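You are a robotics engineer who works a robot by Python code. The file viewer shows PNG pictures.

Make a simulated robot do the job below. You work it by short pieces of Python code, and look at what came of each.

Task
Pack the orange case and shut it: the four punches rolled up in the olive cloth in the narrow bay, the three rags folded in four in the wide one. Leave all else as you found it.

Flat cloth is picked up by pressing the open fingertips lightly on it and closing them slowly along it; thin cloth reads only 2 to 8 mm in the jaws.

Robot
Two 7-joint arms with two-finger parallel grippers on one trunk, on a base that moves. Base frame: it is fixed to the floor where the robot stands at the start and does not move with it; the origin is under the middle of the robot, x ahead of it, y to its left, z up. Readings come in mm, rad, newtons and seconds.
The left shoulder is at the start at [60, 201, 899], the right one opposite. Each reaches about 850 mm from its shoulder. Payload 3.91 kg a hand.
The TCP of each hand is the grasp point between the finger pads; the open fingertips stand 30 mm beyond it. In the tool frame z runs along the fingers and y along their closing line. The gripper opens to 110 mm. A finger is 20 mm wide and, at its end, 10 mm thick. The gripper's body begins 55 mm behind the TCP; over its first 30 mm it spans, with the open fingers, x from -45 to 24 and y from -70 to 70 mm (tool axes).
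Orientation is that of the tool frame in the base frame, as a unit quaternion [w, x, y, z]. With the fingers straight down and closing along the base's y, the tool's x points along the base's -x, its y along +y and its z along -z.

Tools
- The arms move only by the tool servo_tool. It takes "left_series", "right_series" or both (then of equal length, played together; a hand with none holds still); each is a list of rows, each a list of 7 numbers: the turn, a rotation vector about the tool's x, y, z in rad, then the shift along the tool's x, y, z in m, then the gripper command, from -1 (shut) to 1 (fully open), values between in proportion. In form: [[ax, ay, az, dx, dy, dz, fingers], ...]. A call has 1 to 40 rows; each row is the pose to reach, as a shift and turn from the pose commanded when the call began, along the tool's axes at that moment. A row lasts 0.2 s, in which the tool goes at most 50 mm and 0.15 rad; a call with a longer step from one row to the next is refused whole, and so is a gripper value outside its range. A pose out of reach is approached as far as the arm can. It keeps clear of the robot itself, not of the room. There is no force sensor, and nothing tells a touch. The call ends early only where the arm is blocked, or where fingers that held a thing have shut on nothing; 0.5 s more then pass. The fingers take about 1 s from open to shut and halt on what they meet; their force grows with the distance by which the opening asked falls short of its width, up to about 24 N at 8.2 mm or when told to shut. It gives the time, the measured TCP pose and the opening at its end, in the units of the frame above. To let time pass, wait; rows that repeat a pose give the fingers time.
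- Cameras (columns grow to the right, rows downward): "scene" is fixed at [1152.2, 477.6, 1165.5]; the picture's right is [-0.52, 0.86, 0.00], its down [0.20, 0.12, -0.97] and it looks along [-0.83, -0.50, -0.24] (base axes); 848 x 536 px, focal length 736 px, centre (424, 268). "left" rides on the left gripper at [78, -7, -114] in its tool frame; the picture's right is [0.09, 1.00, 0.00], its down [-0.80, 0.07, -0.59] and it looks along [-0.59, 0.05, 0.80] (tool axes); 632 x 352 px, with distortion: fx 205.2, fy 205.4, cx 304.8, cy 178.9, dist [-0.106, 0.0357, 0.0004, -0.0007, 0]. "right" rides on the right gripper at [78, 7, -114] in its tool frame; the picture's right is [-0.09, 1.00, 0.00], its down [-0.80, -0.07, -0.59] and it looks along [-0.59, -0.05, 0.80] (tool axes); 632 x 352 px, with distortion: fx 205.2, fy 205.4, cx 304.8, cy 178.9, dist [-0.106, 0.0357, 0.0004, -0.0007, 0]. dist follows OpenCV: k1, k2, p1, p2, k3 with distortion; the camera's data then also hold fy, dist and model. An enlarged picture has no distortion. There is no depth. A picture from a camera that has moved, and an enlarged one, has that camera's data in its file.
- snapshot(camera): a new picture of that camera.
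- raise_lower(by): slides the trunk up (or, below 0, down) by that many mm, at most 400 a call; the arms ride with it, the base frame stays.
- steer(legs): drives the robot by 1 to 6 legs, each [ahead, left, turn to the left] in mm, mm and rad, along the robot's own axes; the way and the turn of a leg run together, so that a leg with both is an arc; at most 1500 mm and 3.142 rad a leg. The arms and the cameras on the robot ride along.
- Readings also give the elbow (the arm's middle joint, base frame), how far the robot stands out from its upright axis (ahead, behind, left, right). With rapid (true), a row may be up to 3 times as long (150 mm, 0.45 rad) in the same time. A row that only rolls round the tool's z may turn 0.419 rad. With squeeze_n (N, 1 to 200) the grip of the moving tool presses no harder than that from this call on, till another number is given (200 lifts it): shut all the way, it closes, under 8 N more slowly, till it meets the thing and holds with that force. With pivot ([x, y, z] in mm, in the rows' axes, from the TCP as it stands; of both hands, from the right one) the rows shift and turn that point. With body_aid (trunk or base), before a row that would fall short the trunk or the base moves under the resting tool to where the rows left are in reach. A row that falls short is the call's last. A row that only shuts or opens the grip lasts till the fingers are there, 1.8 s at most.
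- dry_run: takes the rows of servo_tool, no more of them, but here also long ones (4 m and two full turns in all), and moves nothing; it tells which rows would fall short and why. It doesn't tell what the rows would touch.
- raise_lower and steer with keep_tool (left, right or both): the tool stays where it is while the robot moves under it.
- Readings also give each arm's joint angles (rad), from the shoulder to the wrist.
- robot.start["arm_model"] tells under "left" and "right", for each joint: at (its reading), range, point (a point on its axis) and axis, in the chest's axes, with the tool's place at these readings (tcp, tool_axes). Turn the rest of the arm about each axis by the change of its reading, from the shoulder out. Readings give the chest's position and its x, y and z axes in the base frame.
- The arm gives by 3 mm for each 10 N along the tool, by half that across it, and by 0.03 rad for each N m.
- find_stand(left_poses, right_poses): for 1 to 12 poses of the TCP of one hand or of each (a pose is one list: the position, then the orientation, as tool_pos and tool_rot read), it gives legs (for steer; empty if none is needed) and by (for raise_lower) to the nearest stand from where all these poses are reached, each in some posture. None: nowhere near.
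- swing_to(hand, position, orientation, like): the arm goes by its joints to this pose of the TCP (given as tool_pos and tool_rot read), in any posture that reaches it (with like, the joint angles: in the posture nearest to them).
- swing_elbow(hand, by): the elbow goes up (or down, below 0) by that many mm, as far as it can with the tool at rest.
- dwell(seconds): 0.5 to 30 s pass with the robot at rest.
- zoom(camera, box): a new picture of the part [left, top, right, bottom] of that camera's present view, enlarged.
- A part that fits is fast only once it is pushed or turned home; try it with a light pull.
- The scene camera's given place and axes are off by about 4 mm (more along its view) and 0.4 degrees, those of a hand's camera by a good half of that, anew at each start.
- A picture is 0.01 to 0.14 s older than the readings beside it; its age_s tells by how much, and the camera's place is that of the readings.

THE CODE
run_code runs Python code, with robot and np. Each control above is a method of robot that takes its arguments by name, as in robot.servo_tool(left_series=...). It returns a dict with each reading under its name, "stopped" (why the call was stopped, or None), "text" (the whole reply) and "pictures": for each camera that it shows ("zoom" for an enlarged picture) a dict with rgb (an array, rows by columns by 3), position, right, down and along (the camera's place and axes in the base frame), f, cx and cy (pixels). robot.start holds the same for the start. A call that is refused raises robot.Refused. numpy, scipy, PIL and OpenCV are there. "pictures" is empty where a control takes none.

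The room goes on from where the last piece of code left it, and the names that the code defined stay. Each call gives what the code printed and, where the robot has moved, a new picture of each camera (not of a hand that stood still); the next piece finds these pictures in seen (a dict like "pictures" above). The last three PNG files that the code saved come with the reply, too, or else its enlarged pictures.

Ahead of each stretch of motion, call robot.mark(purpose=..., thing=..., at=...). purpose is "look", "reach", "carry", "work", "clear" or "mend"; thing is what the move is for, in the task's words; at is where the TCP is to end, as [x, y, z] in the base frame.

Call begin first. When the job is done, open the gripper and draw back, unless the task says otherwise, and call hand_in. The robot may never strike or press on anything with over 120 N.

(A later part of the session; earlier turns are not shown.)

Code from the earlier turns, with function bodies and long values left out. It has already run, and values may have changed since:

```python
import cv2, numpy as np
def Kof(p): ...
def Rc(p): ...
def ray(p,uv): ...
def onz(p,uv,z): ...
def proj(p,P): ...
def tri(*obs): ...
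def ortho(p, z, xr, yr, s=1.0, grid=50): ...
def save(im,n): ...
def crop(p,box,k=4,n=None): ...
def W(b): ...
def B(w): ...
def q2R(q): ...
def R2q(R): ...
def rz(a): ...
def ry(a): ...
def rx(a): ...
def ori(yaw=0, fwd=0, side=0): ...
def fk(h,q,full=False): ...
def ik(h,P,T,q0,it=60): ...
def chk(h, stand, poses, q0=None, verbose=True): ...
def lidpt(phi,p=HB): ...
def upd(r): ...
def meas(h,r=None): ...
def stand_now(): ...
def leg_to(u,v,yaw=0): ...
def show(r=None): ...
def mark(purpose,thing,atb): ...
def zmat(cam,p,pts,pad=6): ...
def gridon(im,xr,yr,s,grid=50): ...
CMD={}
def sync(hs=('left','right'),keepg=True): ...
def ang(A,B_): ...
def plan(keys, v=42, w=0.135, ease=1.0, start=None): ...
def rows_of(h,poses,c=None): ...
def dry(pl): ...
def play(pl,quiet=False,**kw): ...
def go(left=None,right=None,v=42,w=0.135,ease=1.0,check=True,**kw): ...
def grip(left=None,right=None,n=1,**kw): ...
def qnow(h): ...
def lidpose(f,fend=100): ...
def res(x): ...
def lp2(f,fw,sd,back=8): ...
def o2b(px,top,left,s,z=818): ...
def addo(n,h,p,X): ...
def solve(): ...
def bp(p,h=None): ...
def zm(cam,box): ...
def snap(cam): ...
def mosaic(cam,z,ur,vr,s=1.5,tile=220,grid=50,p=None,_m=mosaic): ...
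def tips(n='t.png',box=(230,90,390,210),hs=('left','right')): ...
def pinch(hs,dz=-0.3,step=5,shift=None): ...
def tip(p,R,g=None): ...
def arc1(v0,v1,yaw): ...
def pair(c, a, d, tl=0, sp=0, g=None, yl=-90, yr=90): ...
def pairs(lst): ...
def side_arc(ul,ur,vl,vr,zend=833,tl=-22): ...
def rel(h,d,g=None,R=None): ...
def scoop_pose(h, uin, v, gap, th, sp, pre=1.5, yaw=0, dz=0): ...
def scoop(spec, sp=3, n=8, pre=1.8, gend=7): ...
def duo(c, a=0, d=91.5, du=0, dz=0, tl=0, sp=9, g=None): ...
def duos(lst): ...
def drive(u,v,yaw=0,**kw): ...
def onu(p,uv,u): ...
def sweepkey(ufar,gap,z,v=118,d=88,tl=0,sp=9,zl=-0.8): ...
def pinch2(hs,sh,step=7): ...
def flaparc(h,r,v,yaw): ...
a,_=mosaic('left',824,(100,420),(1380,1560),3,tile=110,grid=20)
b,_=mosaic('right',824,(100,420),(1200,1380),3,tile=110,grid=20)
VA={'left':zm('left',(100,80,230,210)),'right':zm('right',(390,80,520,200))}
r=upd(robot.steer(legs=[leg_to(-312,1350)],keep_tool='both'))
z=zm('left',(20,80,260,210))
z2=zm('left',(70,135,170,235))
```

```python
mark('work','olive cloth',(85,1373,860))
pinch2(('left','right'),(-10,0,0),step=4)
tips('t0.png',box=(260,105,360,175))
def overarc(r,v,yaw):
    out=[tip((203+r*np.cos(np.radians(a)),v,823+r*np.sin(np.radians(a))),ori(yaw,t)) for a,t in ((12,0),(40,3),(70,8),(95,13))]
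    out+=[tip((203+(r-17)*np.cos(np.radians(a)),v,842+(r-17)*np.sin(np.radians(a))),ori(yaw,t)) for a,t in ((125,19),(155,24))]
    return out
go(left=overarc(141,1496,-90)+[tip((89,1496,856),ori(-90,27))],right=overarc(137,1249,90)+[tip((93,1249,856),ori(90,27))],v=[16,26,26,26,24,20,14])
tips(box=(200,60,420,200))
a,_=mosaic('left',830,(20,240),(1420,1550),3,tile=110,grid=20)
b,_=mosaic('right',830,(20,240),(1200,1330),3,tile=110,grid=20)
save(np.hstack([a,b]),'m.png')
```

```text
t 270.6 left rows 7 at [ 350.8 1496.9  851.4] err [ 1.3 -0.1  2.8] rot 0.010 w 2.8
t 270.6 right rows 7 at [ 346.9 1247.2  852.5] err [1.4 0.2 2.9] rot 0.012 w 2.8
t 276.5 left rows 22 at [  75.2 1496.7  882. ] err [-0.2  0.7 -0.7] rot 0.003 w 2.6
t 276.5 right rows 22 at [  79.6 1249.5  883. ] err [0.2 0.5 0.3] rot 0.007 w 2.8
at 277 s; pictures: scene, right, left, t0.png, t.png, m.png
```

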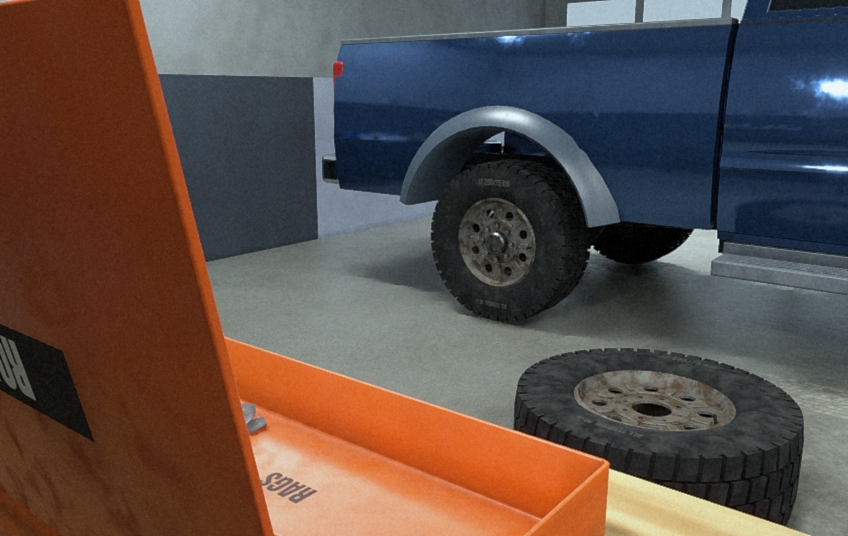

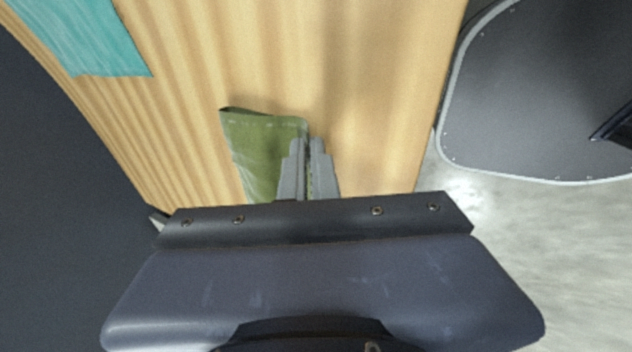

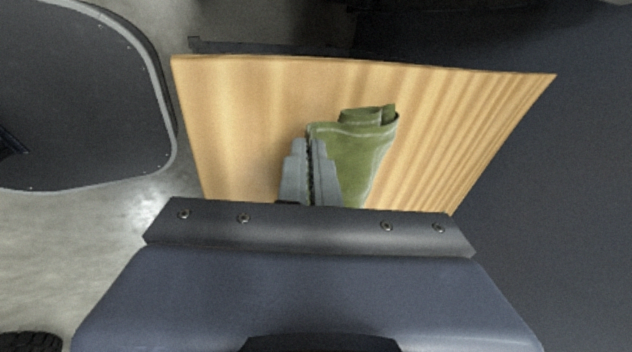

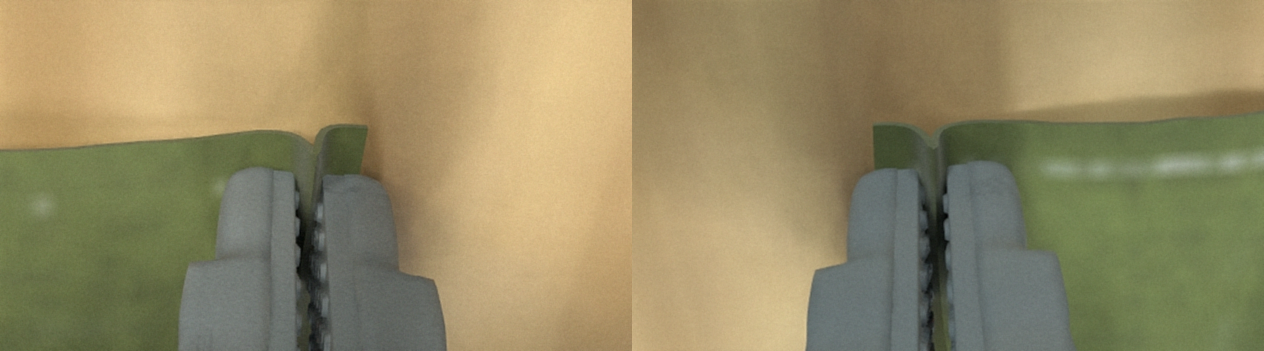

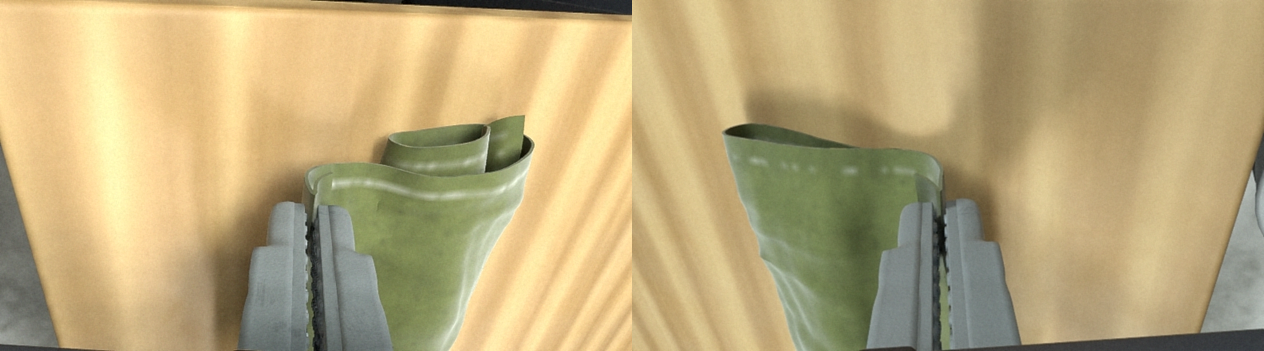

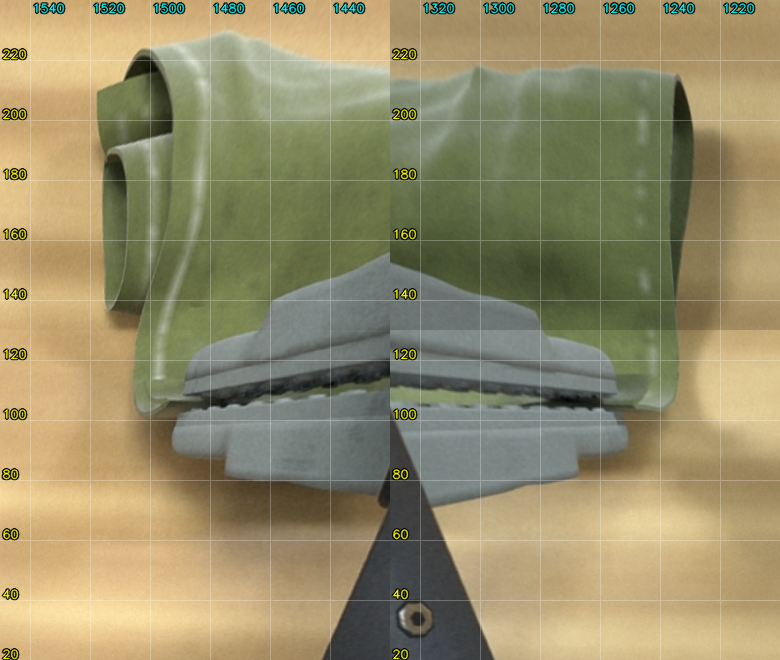

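```python
go(left=[tip((89,1497,843),ori(-90,28)),tip((91,1497,833),ori(-90,28))],right=[tip((93,1248,843),ori(90,28)),tip((95,1248,833),ori(90,28))],v=8)
go(left=[rel('left',(-1,0,5),26)],right=[rel('right',(-1,0,5),26)],v=3,ease=0.3,check=False)
mark('reach','olive cloth',(165,1385,930))
go(left=[rel('left',(-22,0,6),28),tip((90,1495,880),ori(-90,18),40),tip((160,1490,905),ori(-90,0),60)],right=[rel('right',(-22,0,6),28),tip((92,1252,880),ori(90,18),40),tip((160,1262,905),ori(90,0),60)],v=[10,22,25])
a,_=mosaic('left',836,(40,240),(1370,1550),4,tile=100,grid=20)
b,_=mosaic('right',836,(40,240),(1210,1390),4,tile=100,grid=20)
save(np.hstack([a,b]),'m.png')
tips(box=(230,70,390,200))
```

```text
t 278.9 left rows 5 at [  76.4 1497.9  859.5] err [-0.5  0.9  0. ] rot 0.004 w 2.6
t 278.9 right rows 5 at [  80.5 1248.5  859.5] err [-0.5  0.5  0. ] rot 0.006 w 2.8
t 280.6 left rows 3 at [  75.4 1498.3  863.7] err [-0.5  1.3 -0.8] rot 0.003 w 26.2
t 280.6 right rows 3 at [  79.2 1249.5  863.9] err [-0.7  1.5 -0.6] rot 0.003 w 25.7
t 284.2 left rows 10 at [ 159.5 1490.1  934.1] err [-0.5  0.1 -0.9] rot 0.002 w 59.2
t 284.2 right rows 10 at [ 159.9 1262.9  934.7] err [-0.1  0.9 -0.3] rot 0.003 w 59.2
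at 284 s; pictures: scene, right, left, m.png, t.png
```

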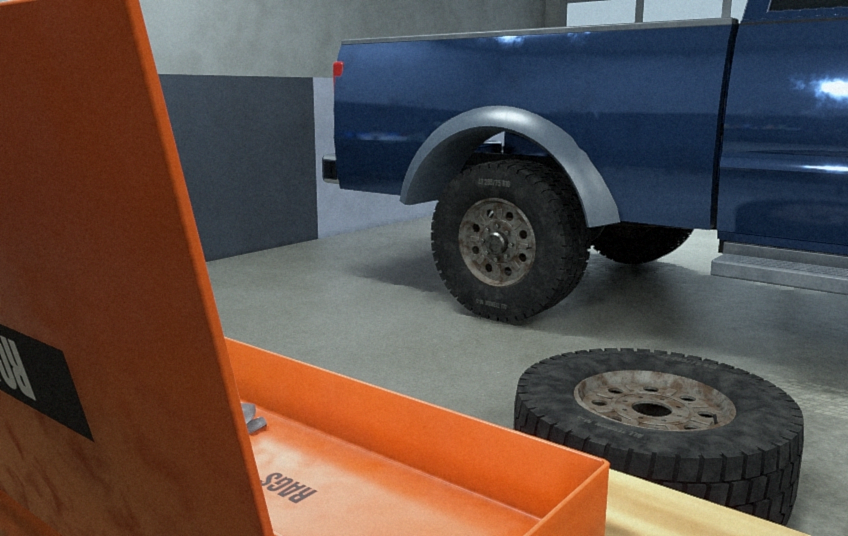

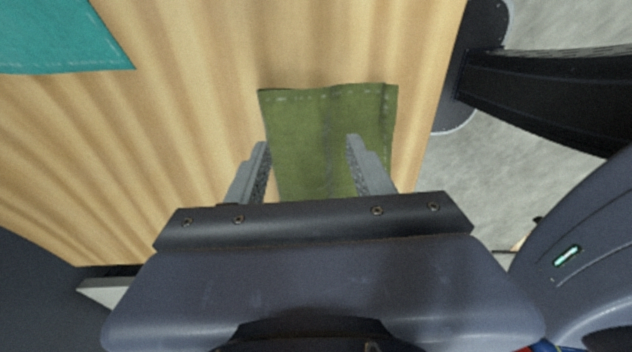

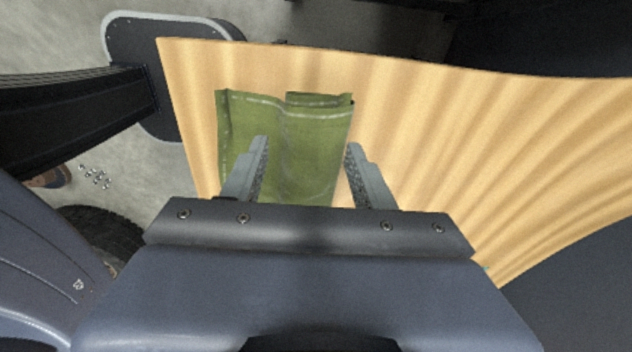

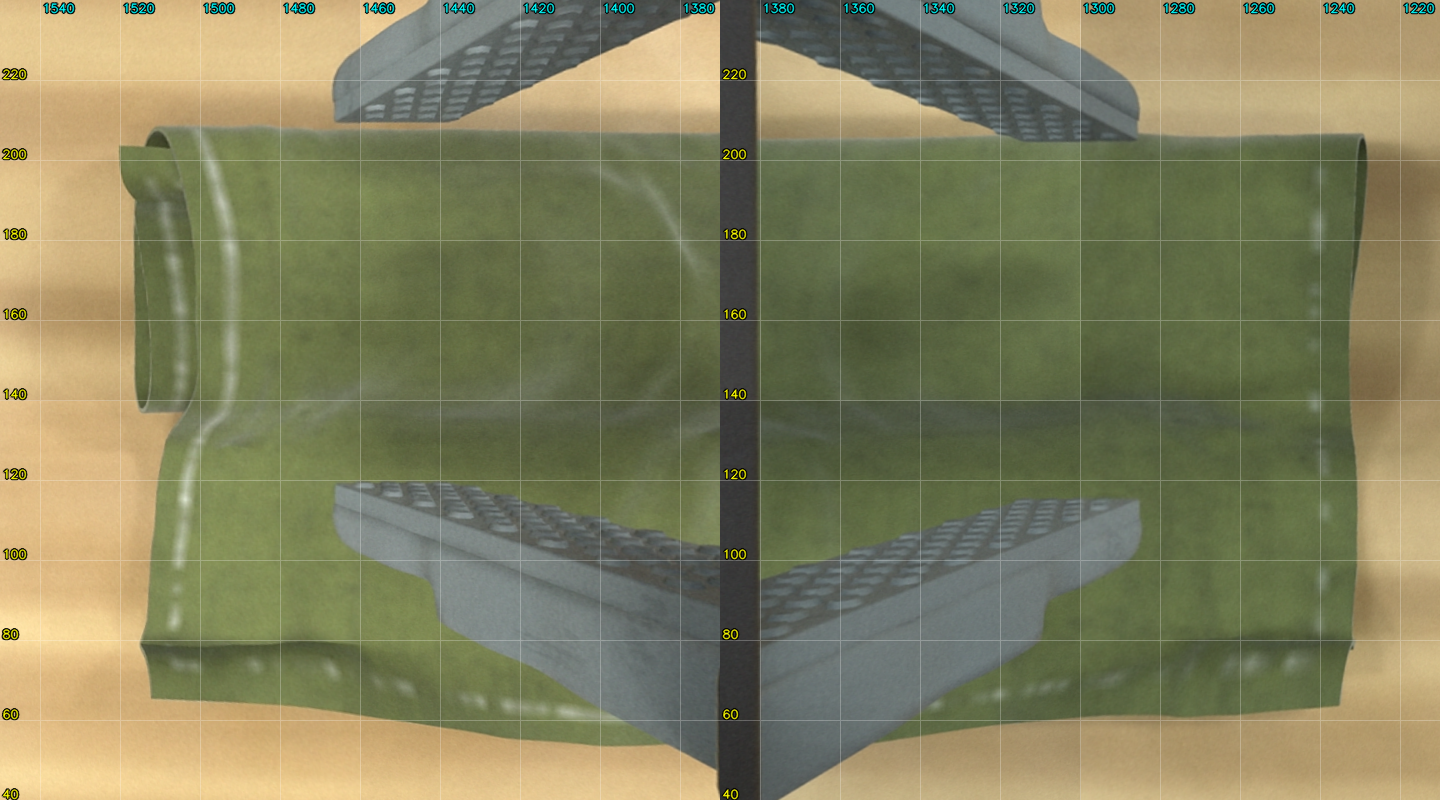

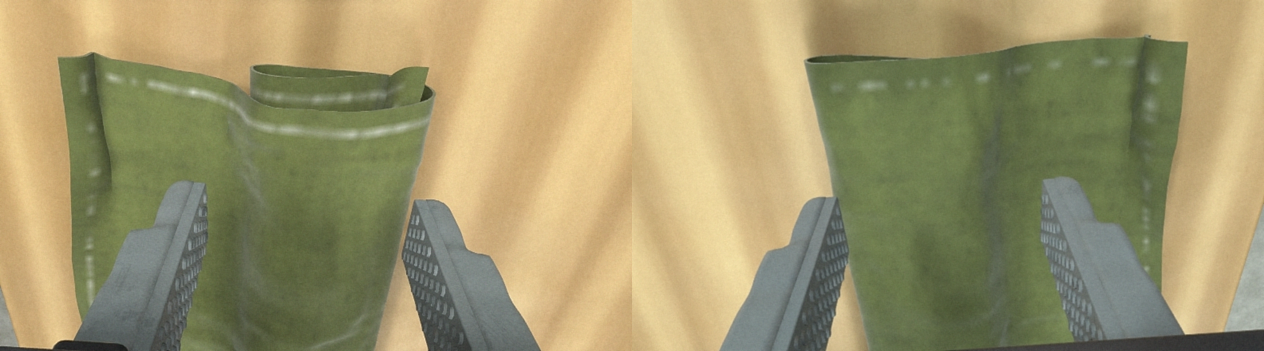

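```python
for st in (stand_now(),(-250,1410,1133,0)):
  for u in (130,170):
    print(st,u)
    ks=duos([dict(c=(170,1413,824),d=95,sp=6),dict(c=(u,1413,850),d=95,sp=6,tl=-30),dict(c=(u,1413,850),d=95,sp=6,tl=-55),dict(c=(u+30,1413,870),d=95,sp=6,tl=-55)])
    for h in ks: chk(h,st,[x[:2] for x in ks[h]][2:],qnow(h))
```

```text
[-308.2 1357.9 1133.1    0.7] 130
[ 155. 1462.  867.] err 0.0 0.000 margin 0.16 -0.16 1.50 -0.27 0.79 0.12 1.85 -1.48 elbow [  81. 1521. 1176.]
[ 185. 1462.  887.] err 3.9 0.019 margin 0.02 -0.11 1.55 -0.13 0.57 0.01 1.99 -1.42 elbow [  84. 1533. 1152.]
[ 155. 1364.  867.] err 0.0 0.000 margin 0.11 -0.17 1.62 0.15 0.61 -0.08 1.89 -1.17 elbow [  85. 1220. 1138.]
[ 185. 1364.  887.] err 26.4 0.130 margin 0.02 -0.20 1.74 0.08 0.27 -0.02 1.99 -1.20 elbow [  79. 1243. 1105.]
[-308.2 1357.9 1133.1    0.7] 170
[ 195. 1462.  867.] err 19.5 0.095 margin 0.02 -0.10 1.67 -0.24 0.37 0.10 1.99 -1.45 elbow [  83. 1520. 1114.]
[ 225. 1462.  887.] err 103.0 0.176 margin 0.02 -0.05 1.90 -0.20 0.05 0.07 1.99 -1.41 elbow [  68. 1512. 1036.]
[ 195. 1364.  867.] err 65.8 0.145 margin 0.02 -0.21 1.94 0.23 0.05 -0.18 1.99 -1.23 elbow [  60. 1265. 1044.]
[ 225. 1364.  887.] err 152.1 0.070 margin 0.02 -0.24 2.04 0.17 0.05 -0.12 1.99 -1.25 elbow [  45. 1279. 1015.]
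(-250, 1410, 1133, 0) 130
[ 155. 1462.  867.] err 0.0 0.000 margin 0.37 -0.29 1.40 -0.26 1.11 0.21 1.64 -1.44 elbow [ 128. 1541. 1219.]
[ 185. 1462.  887.] err 0.0 0.000 margin 0.26 -0.20 1.41 -0.09 0.97 0.06 1.75 -1.33 elbow [ 136. 1569. 1208.]
[ 155. 1364.  867.] err 0.0 0.000 margin 0.37 -0.08 1.40 0.16 1.10 -0.14 1.63 -1.19 elbow [ 141. 1213. 1196.]
[ 185. 1364.  887.] err 0.0 0.000 margin 0.25 -0.13 1.42 0.08 0.96 -0.07 1.75 -1.24 elbow [ 140. 1231. 1197.]
(-250, 1410, 1133, 0) 170
[ 195. 1462.  867.] err 0.0 0.000 margin 0.22 -0.23 1.49 -0.23 0.87 0.17 1.78 -1.40 elbow [ 136. 1547. 1186.]
[ 225. 1462.  887.] err 0.0 0.000 margin 0.09 -0.17 1.53 -0.07 0.68 0.04 1.92 -1.32 elbow [ 142. 1564. 1167.]
[ 195. 1364.  867.] err 0.0 0.000 margin 0.22 -0.10 1.49 0.12 0.86 -0.12 1.78 -1.23 elbow [ 144. 1230. 1171.]
[ 225. 1364.  887.] err 0.0 0.000 margin 0.08 -0.14 1.54 0.04 0.66 -0.05 1.93 -1.27 elbow [ 143. 1249. 1161.]
at 284 s; pictures: none, as the robot has not moved
```

```python
mark('reach','punch roll',(170,1413,855))
r=upd(robot.steer(legs=[leg_to(-245,1412)],keep_tool='both')); sync(); show()
go(**duos([dict(c=(169,1413,868),d=112,sp=6,g=92),dict(c=(170,1413,845),d=96,sp=6,g=92),dict(c=(170,1413,824.6),d=96,sp=6,g=92,dz=-0.8)]),v=[24,16,8])
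tips('t0.png',box=(200,60,420,200))
mark('work','punch roll',(170,1413,855))
grip(left=0,right=0)
tips(box=(200,60,420,200))
```

```text
t 286.8 stopped None stand [-245.3 1406.4 1132.6    0. ]
  left [ 159.2 1491.2  934.3] z [-0.0, 0.0, -1.0] y [1.0, -0.0, -0.0] w 59.2 q [-0.976, 0.976, -0.864, 1.97, 0.613, 0.639, -1.761]
  right [ 159.4 1264.8  935. ] z [0.0, 0.0, -1.0] y [-1.0, 0.0, 0.0] w 59.2 q [-0.073, 0.665, 0.122, 2.021, -0.731, 0.656, -0.77]
t 290.0 left rows 11 at [ 170.4 1464.7  854.6] err [0.4 0.6 0.6] rot 0.006 w 91.9
t 290.0 right rows 11 at [ 170.3 1361.9  854.7] err [ 0.3  0.  -0.1] rot 0.005 w 92.3
t 291.9 left rows 1 at [ 170.4 1464.8  853.9] err [ 0.4  0.7 -0.1] rot 0.010 w 49.7
t 291.9 right rows 1 at [ 170.2 1361.5  855.1] err [ 0.2 -0.4  0.3] rot 0.004 w 50.5
at 292 s; pictures: scene, right, left, t0.png, t.png
```

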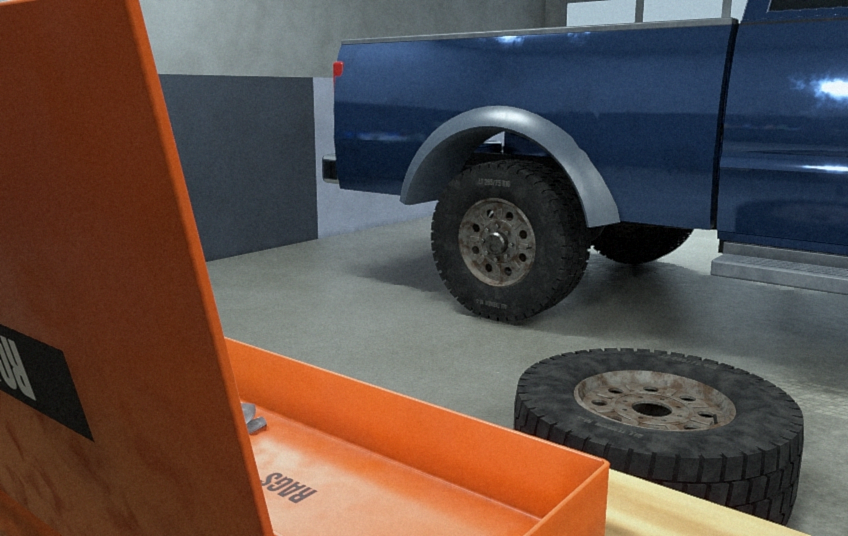

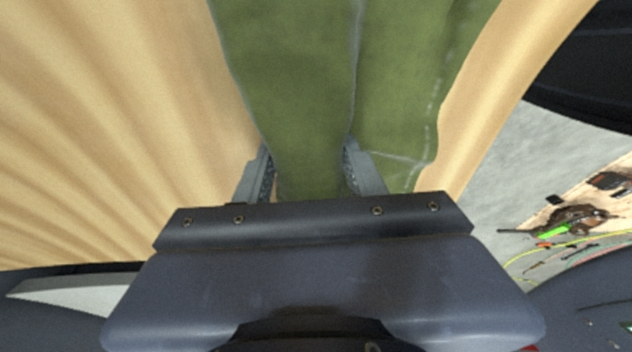

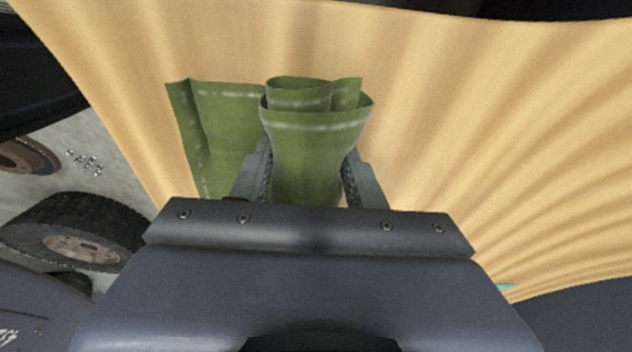

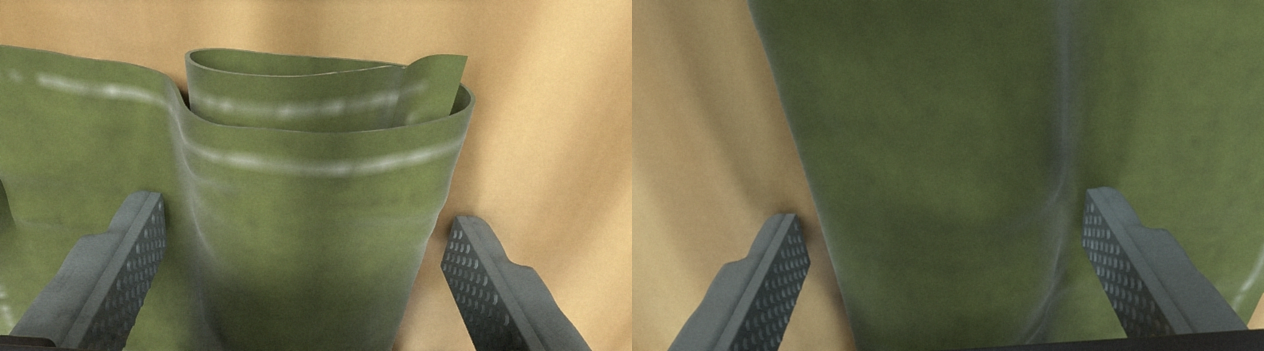

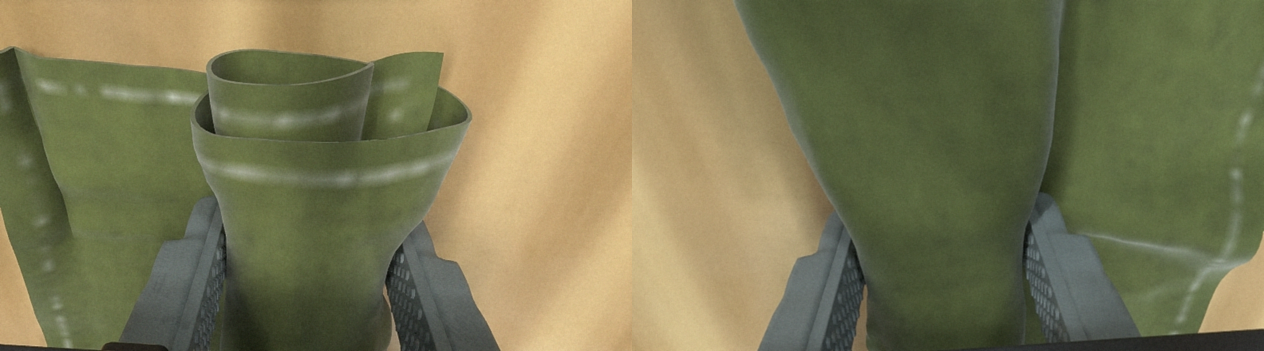

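```python
def rollkey(uc,th,gap,lift=1.5,back=13,v=1413,d=96,sp=6,g=None,zc=None):
    # bundle centre at uc, hand leaning by th (fwd +); lower fingertip just over the bench
    a=np.radians(abs(th)); z=zc if zc is not None else 821.6+lift+(gap/2+10)*np.sin(a)+back*np.cos(a)
    dirv=np.array([np.sin(np.radians(th)),0,-np.cos(np.radians(th))])
    return dict(c=np.array([uc,v,z])+back*dirv,d=d,sp=sp,tl=th,g=g,dz=-0.8)
def duo(c,a=0,d=91.5,du=0,dz=0,tl=0,sp=9,g=None):
    Z=rz(a); c=np.array(c,float); dl=Z@[du/2,d/2,0]+[0,0,dz/2]
    return tip(c+dl,Z@ry(-tl)@ori(-90,0,-sp),g),tip(c-dl,Z@ry(-tl)@ori(90,0,sp),g)
mark('work','punch roll',(188,1413,868))
go(**duos([rollkey(171,-6,50,3),rollkey(172,-18,50,3),rollkey(173,-32,50,3),rollkey(174,-46,50,2.5),rollkey(175,-60,50,2)]),v=10,w=0.1)
show(); tips(box=(200,40,420,200))
```

```text
t 295.0 left rows 13 at [ 190.  1465.1  867.6] err [ 0.4  0.9 -0.8] rot 0.005 w 49.6
t 295.0 right rows 13 at [ 189.4 1362.   867.3] err [-0.2  0.1 -1.9] rot 0.005 w 50.2
t 295.0 stopped None stand [-245.4 1406.4 1133.     0. ]
  left [ 190.  1465.1  867.6] z [-0.86, -0.1, -0.5] y [0.5, -0.0, -0.87] w 49.6 q [-0.37, 1.552, -0.616, 0.922, 0.529, 1.874, -1.511]
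  right [ 189.4 1362.   867.3] z [-0.86, 0.11, -0.5] y [-0.5, -0.0, 0.86] w 50.2 q [0.017, 1.51, 0.342, 0.902, -0.248, 1.808, -1.028]
at 295 s; pictures: scene, right, left, t.png
```

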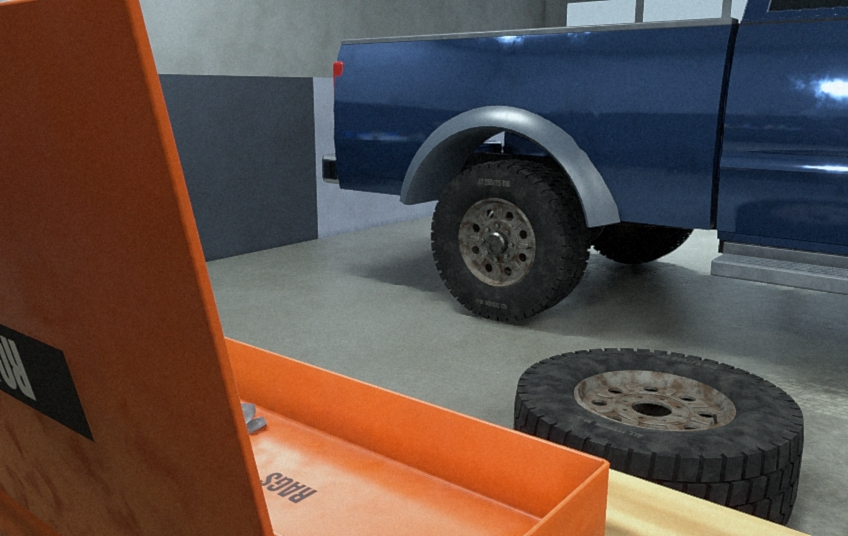

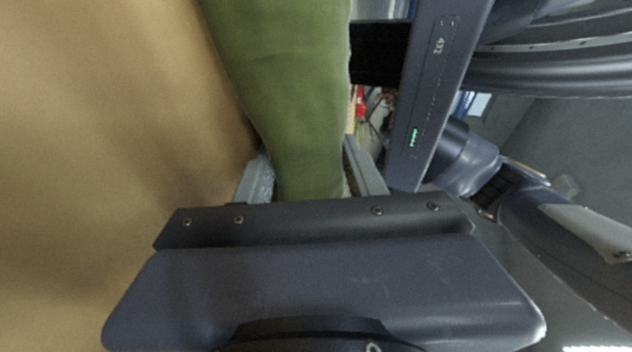

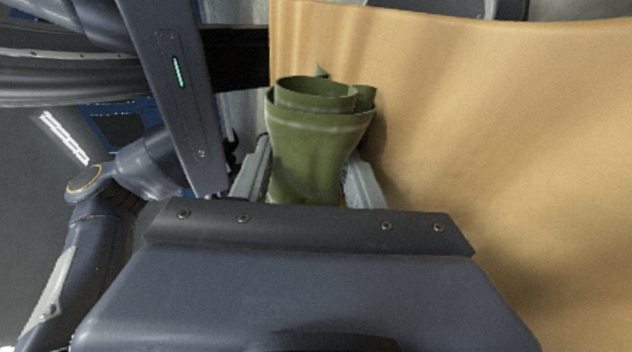

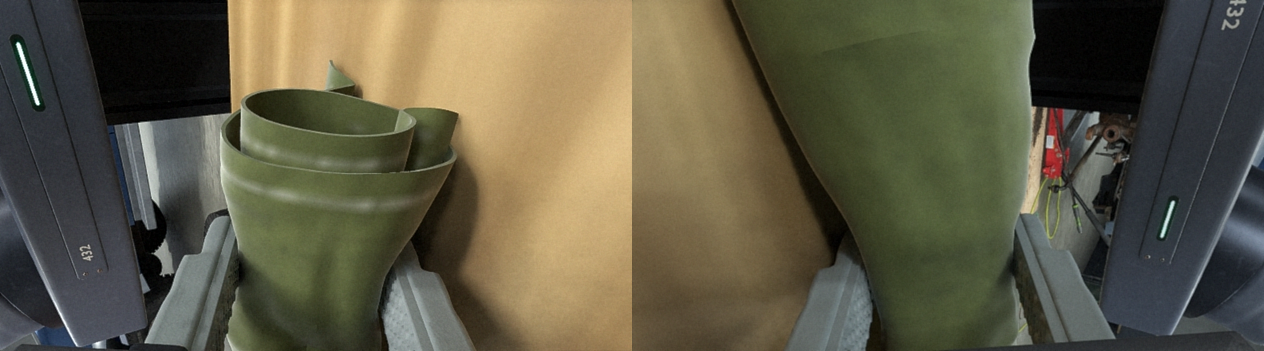

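```python
import inspect
show()
s=snap('scene'); 
```

```text
t 295.0 stopped None stand [-245.4 1406.4 1133.     0. ]
  left [ 190.  1465.1  867.6] z [-0.86, -0.1, -0.5] y [0.5, -0.0, -0.87] w 49.6 q [-0.37, 1.552, -0.616, 0.922, 0.529, 1.874, -1.511]
  right [ 189.4 1362.   867.3] z [-0.86, 0.11, -0.5] y [-0.5, -0.0, 0.86] w 50.2 q [0.017, 1.51, 0.342, 0.902, -0.248, 1.808, -1.028]
at 295 s; pictures: none, as the robot has not moved
```

```python
s=snap('scene'); save(s['rgb'],'a.png')
l=snap('left'); r=snap('right')
save(np.hstack([l['rgb'],r['rgb']]),'b.png')
print(proj.__doc__)
c=proj(s,np.array([175,1400,860.])); print(c)
```

```text
None
[[80255.3 31891.7]]
at 295 s; pictures: a.png, b.png
```

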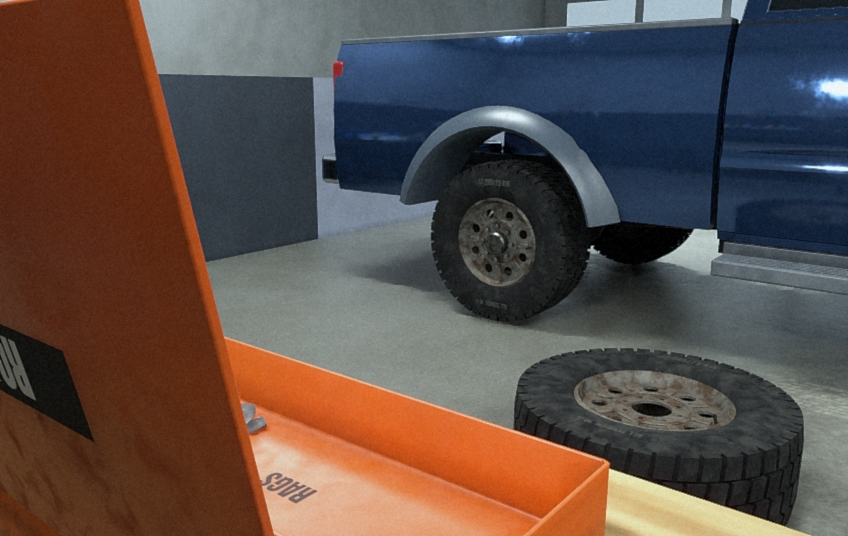

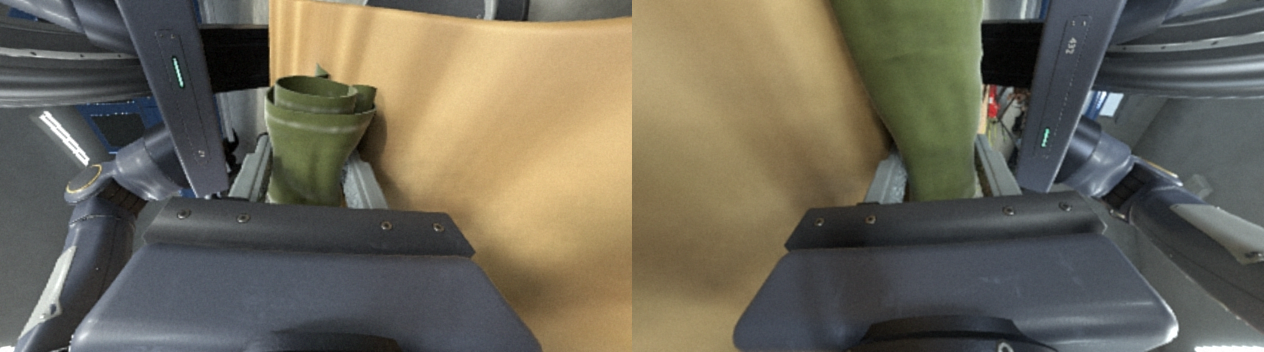

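```python
a=zm('left',(220,30,420,230))['rgb']; b=zm('right',(150,0,420,230))['rgb']
save(a,'a.png'); save(b,'b.png')
print(CMD)
```

```text
{'left': (array([ 189.6, 1464.1,  868.4]), array([[-0.1,  0.5, -0.9],
       [ 1. ,  0. , -0.1],
       [-0.1, -0.9, -0.5]]), 0.0), 'right': (array([ 189.6, 1361.9,  869.2]), array([[-0.1, -0.5, -0.9],
       [-1. ,  0. ,  0.1],
       [-0.1,  0.9, -0.5]]), 0.0)}
at 295 s; pictures: a.png, b.png
```

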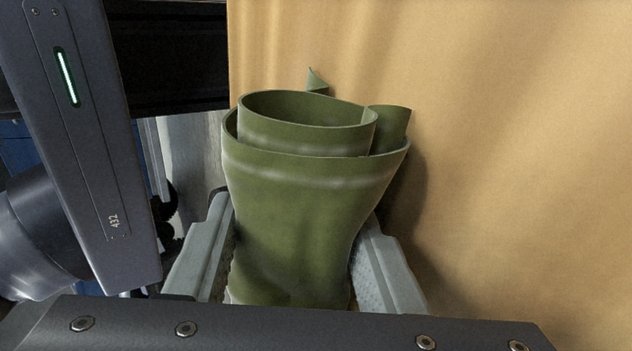

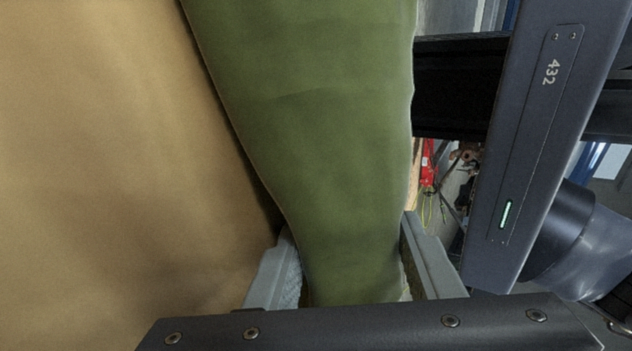

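```python
p=zm('left',(285,55,395,135)); save(p['rgb'],'a.png')
print(p['position'])
import cv2
def onv(p,px,v):
    a=onz(p,px,800.); o=np.array(p['position']); a=np.array(a).reshape(-1,3)[0]
    t=(v-o[1])/(a[1]-o[1]); return o+t*(a-o)
```

```text
[ 277.1 1552.2  925.5]
at 295 s; pictures: a.png
```

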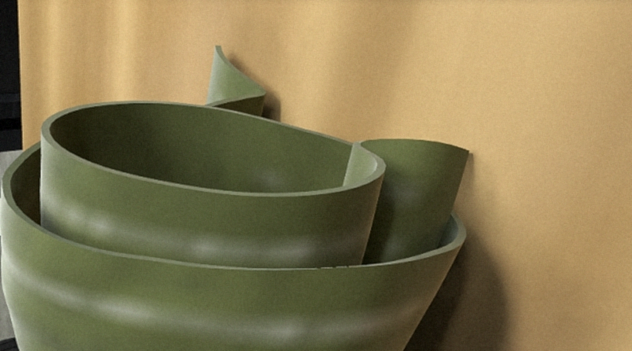

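```python
print('tail corner on z', onz(p,[(218,46),(265,95),(470,152),(465,238)],823.))
for n,pts in dict(inner=[(355,145),(385,165),(340,190),(240,196),(120,175),(45,125),(100,103),(200,107),(280,122),(350,143),(420,140),(470,152)],outer=[(450,215),(465,238),(400,262),(300,268),(150,255),(40,225),(3,190),(38,145)],tail=[(210,105),(265,95),(218,46)]).items():
    for v in (1516,1500):
        print(n,v,[tuple(np.round(onv(p,[q],v))[[0,2]]) for q in pts])
```

```text
tail corner on z [[ 123.4 1513.3  823. ]
 [ 140.9 1509.2  823. ]
 [ 191.4 1515.3  823. ]
 [ 195.5 1504.2  823. ]]
inner 1516 [(np.float64(186.0), np.float64(840.0)), (np.float64(194.0), np.float64(841.0)), (np.float64(199.0), np.float64(853.0)), (np.float64(197.0), np.float64(867.0)), (np.float64(187.0), np.float64(877.0)), (np.float64(167.0), np.float64(879.0)), (np.float64(160.0), np.float64(867.0)), (np.float64(165.0), np.float64(853.0)), (np.float64(175.0), np.float64(845.0)), (np.float64(185.0), np.float64(840.0)), (np.float64(187.0), np.float64(829.0)), (np.float64(193.0), np.float64(825.0))]
inner 1500 [(np.float64(146.0), np.float64(802.0)), (np.float64(157.0), np.float64(804.0)), (np.float64(165.0), np.float64(821.0)), (np.float64(161.0), np.float64(841.0)), (np.float64(147.0), np.float64(856.0)), (np.float64(119.0), np.float64(858.0)), (np.float64(109.0), np.float64(841.0)), (np.float64(116.0), np.float64(821.0)), (np.float64(129.0), np.float64(809.0)), (np.float64(144.0), np.float64(803.0)), (np.float64(147.0), np.float64(786.0)), (np.float64(156.0), np.float64(781.0))]
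outer 1516 [(np.float64(210.0), np.float64(845.0)), (np.float64(216.0), np.float64(848.0)), (np.float64(218.0), np.float64(860.0)), (np.float64(215.0), np.float64(871.0)), (np.float64(207.0), np.float64(884.0)), (np.float64(197.0), np.float64(892.0)), (np.float64(187.0), np.float64(892.0)), (np.float64(174.0), np.float64(883.0))]
outer 1500 [(np.float64(180.0), np.float64(809.0)), (np.float64(188.0), np.float64(814.0)), (np.float64(192.0), np.float64(831.0)), (np.float64(188.0), np.float64(847.0)), (np.float64(177.0), np.float64(866.0)), (np.float64(162.0), np.float64(877.0)), (np.float64(147.0), np.float64(878.0)), (np.float64(129.0), np.float64(864.0))]
tail 1516 [(np.float64(165.0), np.float64(851.0)), (np.float64(163.0), np.float64(839.0)), (np.float64(134.0), np.float64(830.0))]
tail 1500 [(np.float64(115.0), np.float64(818.0)), (np.float64(112.0), np.float64(801.0)), (np.float64(71.0), np.float64(788.0))]
at 295 s; pictures: none, as the robot has not moved
```

```python
mark('clear','punch roll',(170,1413,930))
grip(left=53,right=53)
n=np.array([0.5,0,-0.866]); b=np.array([0.866,0,0.5])
k3=duo((175,1413,905),d=96,sp=6,tl=-25,g=92,dz=-0.8)
k4=duo((165,1413,905),d=96,sp=6,tl=0,g=92,dz=-0.8)
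L=[rel('left',-n*14,80),rel('left',-n*16+b*32+[0,0,4],84),k3[0],k4[0]]
R=[rel('right',-n*14,80),rel('right',-n*16+b*32+[0,0,4],84),k3[1],k4[1]]
r=go(left=L,right=R,v=25)
show()
```

```text
t 295.9 left rows 1 at [ 189.9 1465.1  868.8] err [0.3 0.9 0.4] rot 0.005 w 52.6
t 295.9 right rows 1 at [ 189.4 1362.3  869.7] err [-0.2  0.4  0.5] rot 0.005 w 53.0
t 298.9 left rows 12 at [ 165.3 1465.3  935.1] err [0.3 1.1 0.7] rot 0.003 w 91.9
t 298.9 right rows 12 at [ 164.3 1361.9  934.7] err [-0.7  0.1 -0.5] rot 0.005 w 92.6
t 298.9 stopped None stand [-245.4 1406.4 1132.6    0. ]
  left [ 165.3 1465.3  935.1] z [0.0, -0.11, -0.99] y [1.0, -0.0, 0.0] w 91.9 q [-0.906, 0.929, -0.763, 1.948, 0.649, 0.618, -1.778]
  right [ 164.3 1361.9  934.7] z [-0.0, 0.11, -0.99] y [-1.0, -0.0, 0.0] w 92.6 q [-0.178, 0.785, 0.227, 1.929, -0.684, 0.641, -0.637]
at 299 s; pictures: scene, right, left
```

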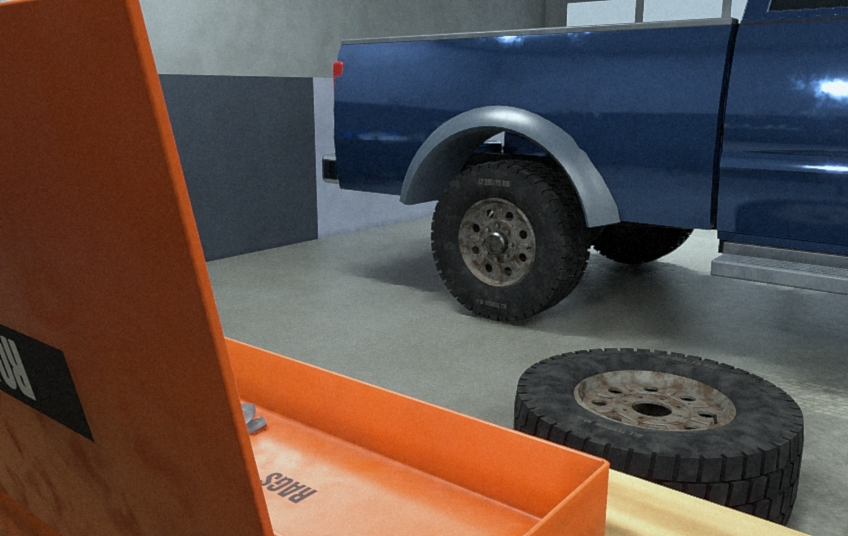

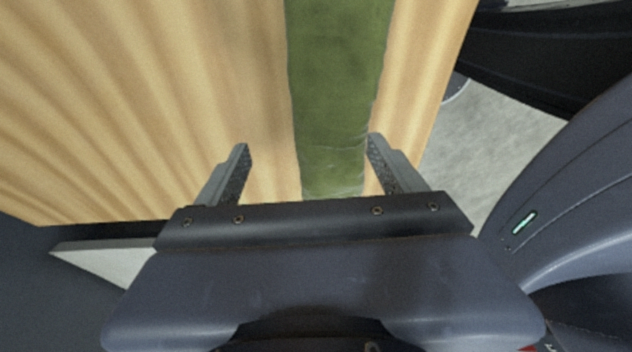

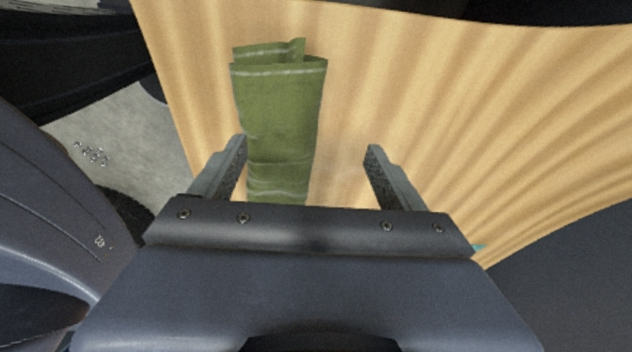

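```python
p=zm('left',(215,20,345,110)); save(p['rgb'],'a.png')
i1,_=mosaic('left',838,(60,260),(1330,1550),s=3,grid=20); i2,_=mosaic('right',838,(60,260),(1215,1435),s=3,grid=20)
print(i1.shape,i2.shape)
save(np.hstack([i1,i2]) if i1.shape[0]==i2.shape[0] else np.vstack([i1,i2]),'b.png')
```

```text
(600, 660, 3) (600, 660, 3)
at 299 s; pictures: a.png, b.png
```

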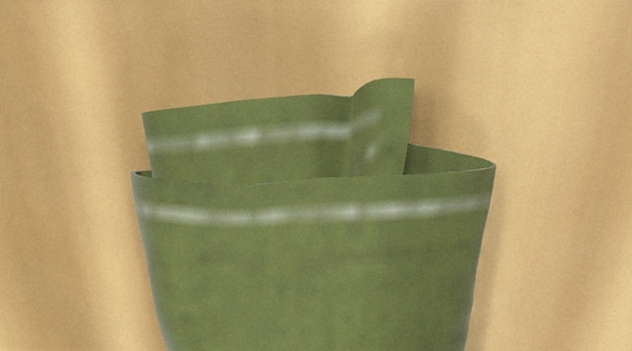

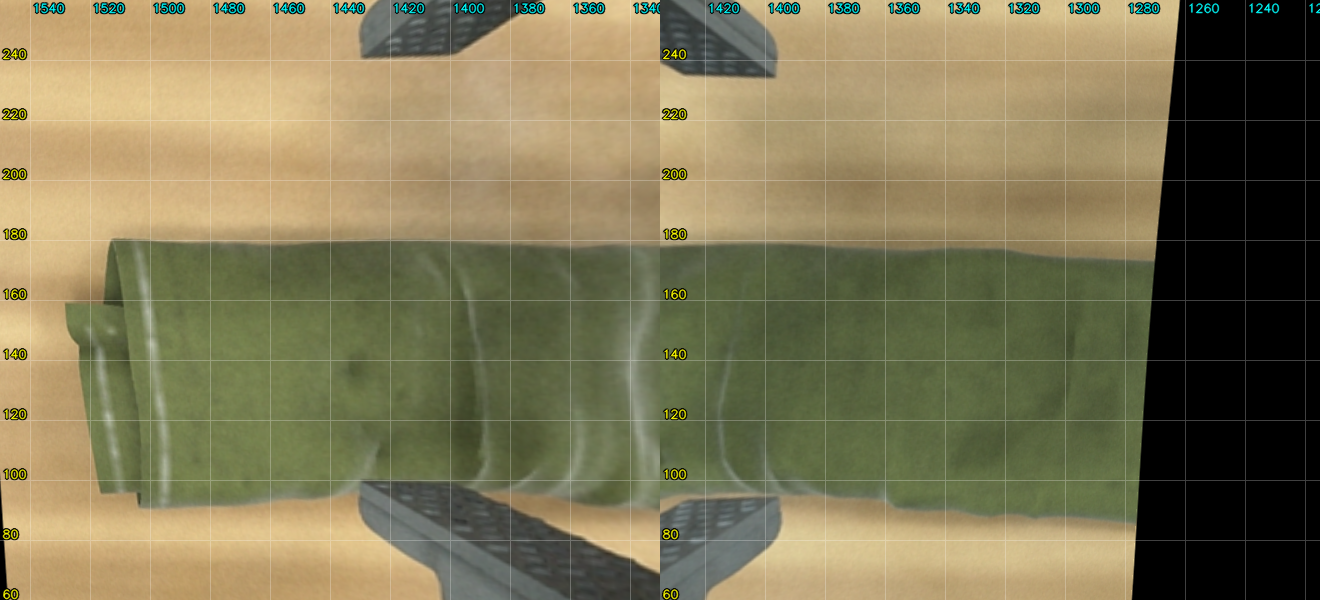

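```python
mark('reach','punch roll',(135,1413,854))
kw=dict(d=96,sp=6,tl=0,dz=-0.8)
r=go(**duos([dict(c=(139,1413,872),g=104,**kw),dict(c=(135.5,1413,845),g=104,**kw),dict(c=(135.5,1413,823.7),g=104,**kw)]),v=25)
tips('a.png',box=(170,20,460,220))
```

```text
t 300.5 left rows 6 at [ 135.5 1465.1  853.4] err [0.  1.  0.3] rot 0.002 w 103.9
t 300.5 right rows 6 at [ 135.3 1362.1  853.7] err [-0.2  0.2 -0.2] rot 0.004 w 103.6
at 300 s; pictures: scene, right, left, a.png
```

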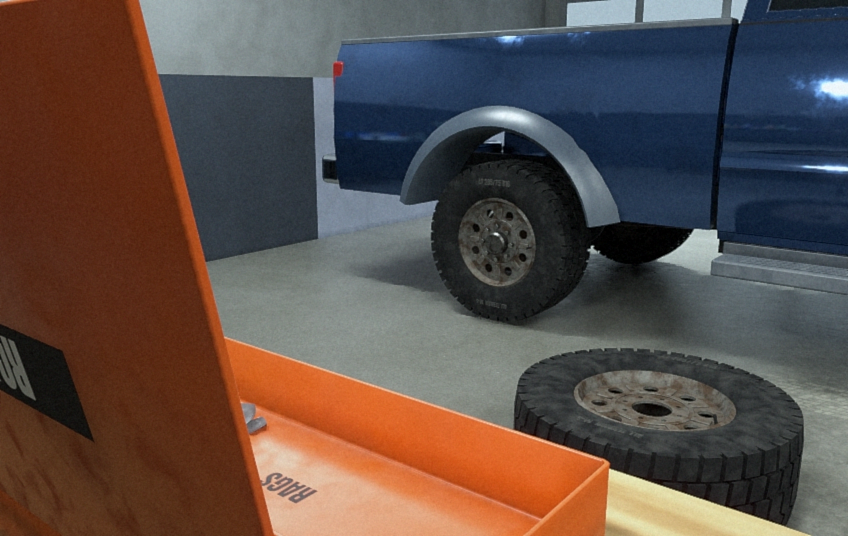

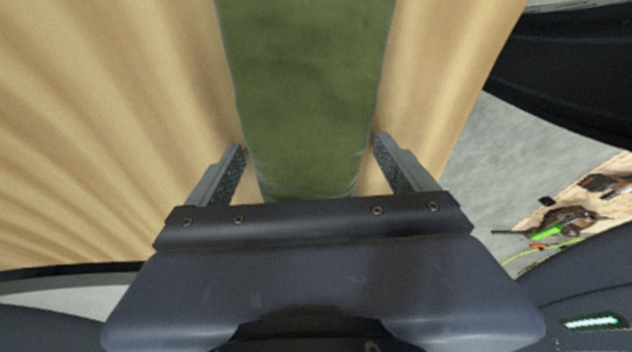

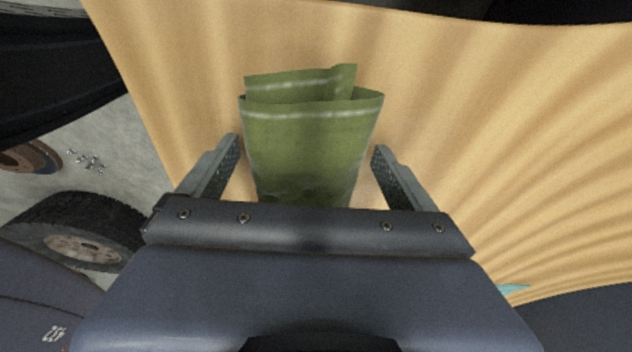

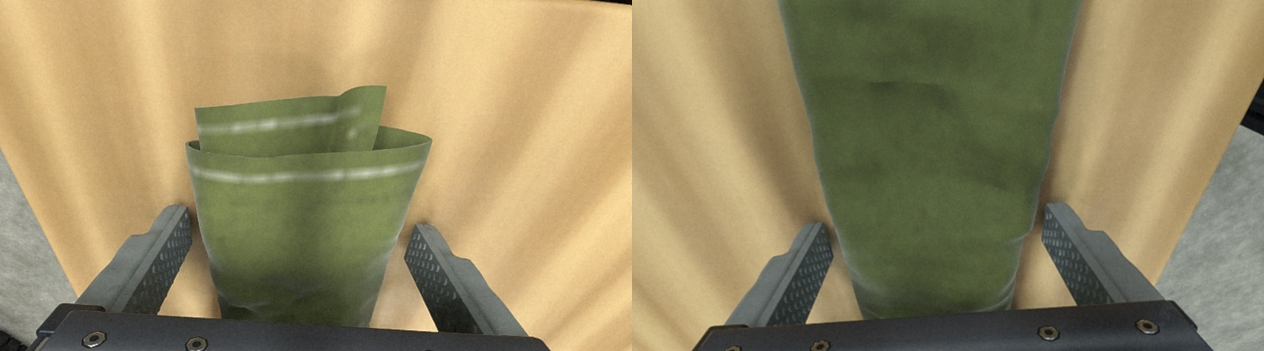

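```python
r=grip(left=44,right=44,n=6)
r=grip(left=0,right=0)
tips('a.png',box=(170,20,460,220))
```

```text
t 303.2 left rows 6 at [ 135.3 1464.8  854. ] err [-0.2  0.7  0.9] rot 0.004 w 50.8
t 303.2 right rows 6 at [ 135.6 1361.6  854.6] err [ 0.1 -0.2  0.7] rot 0.003 w 51.0
t 303.9 left rows 1 at [ 135.5 1464.8  854.9] err [-0.   0.7  1.8] rot 0.007 w 50.2
t 303.9 right rows 1 at [ 135.6 1361.4  855.5] err [ 0.1 -0.4  1.6] rot 0.005 w 50.5
at 304 s; pictures: scene, right, left, a.png
```

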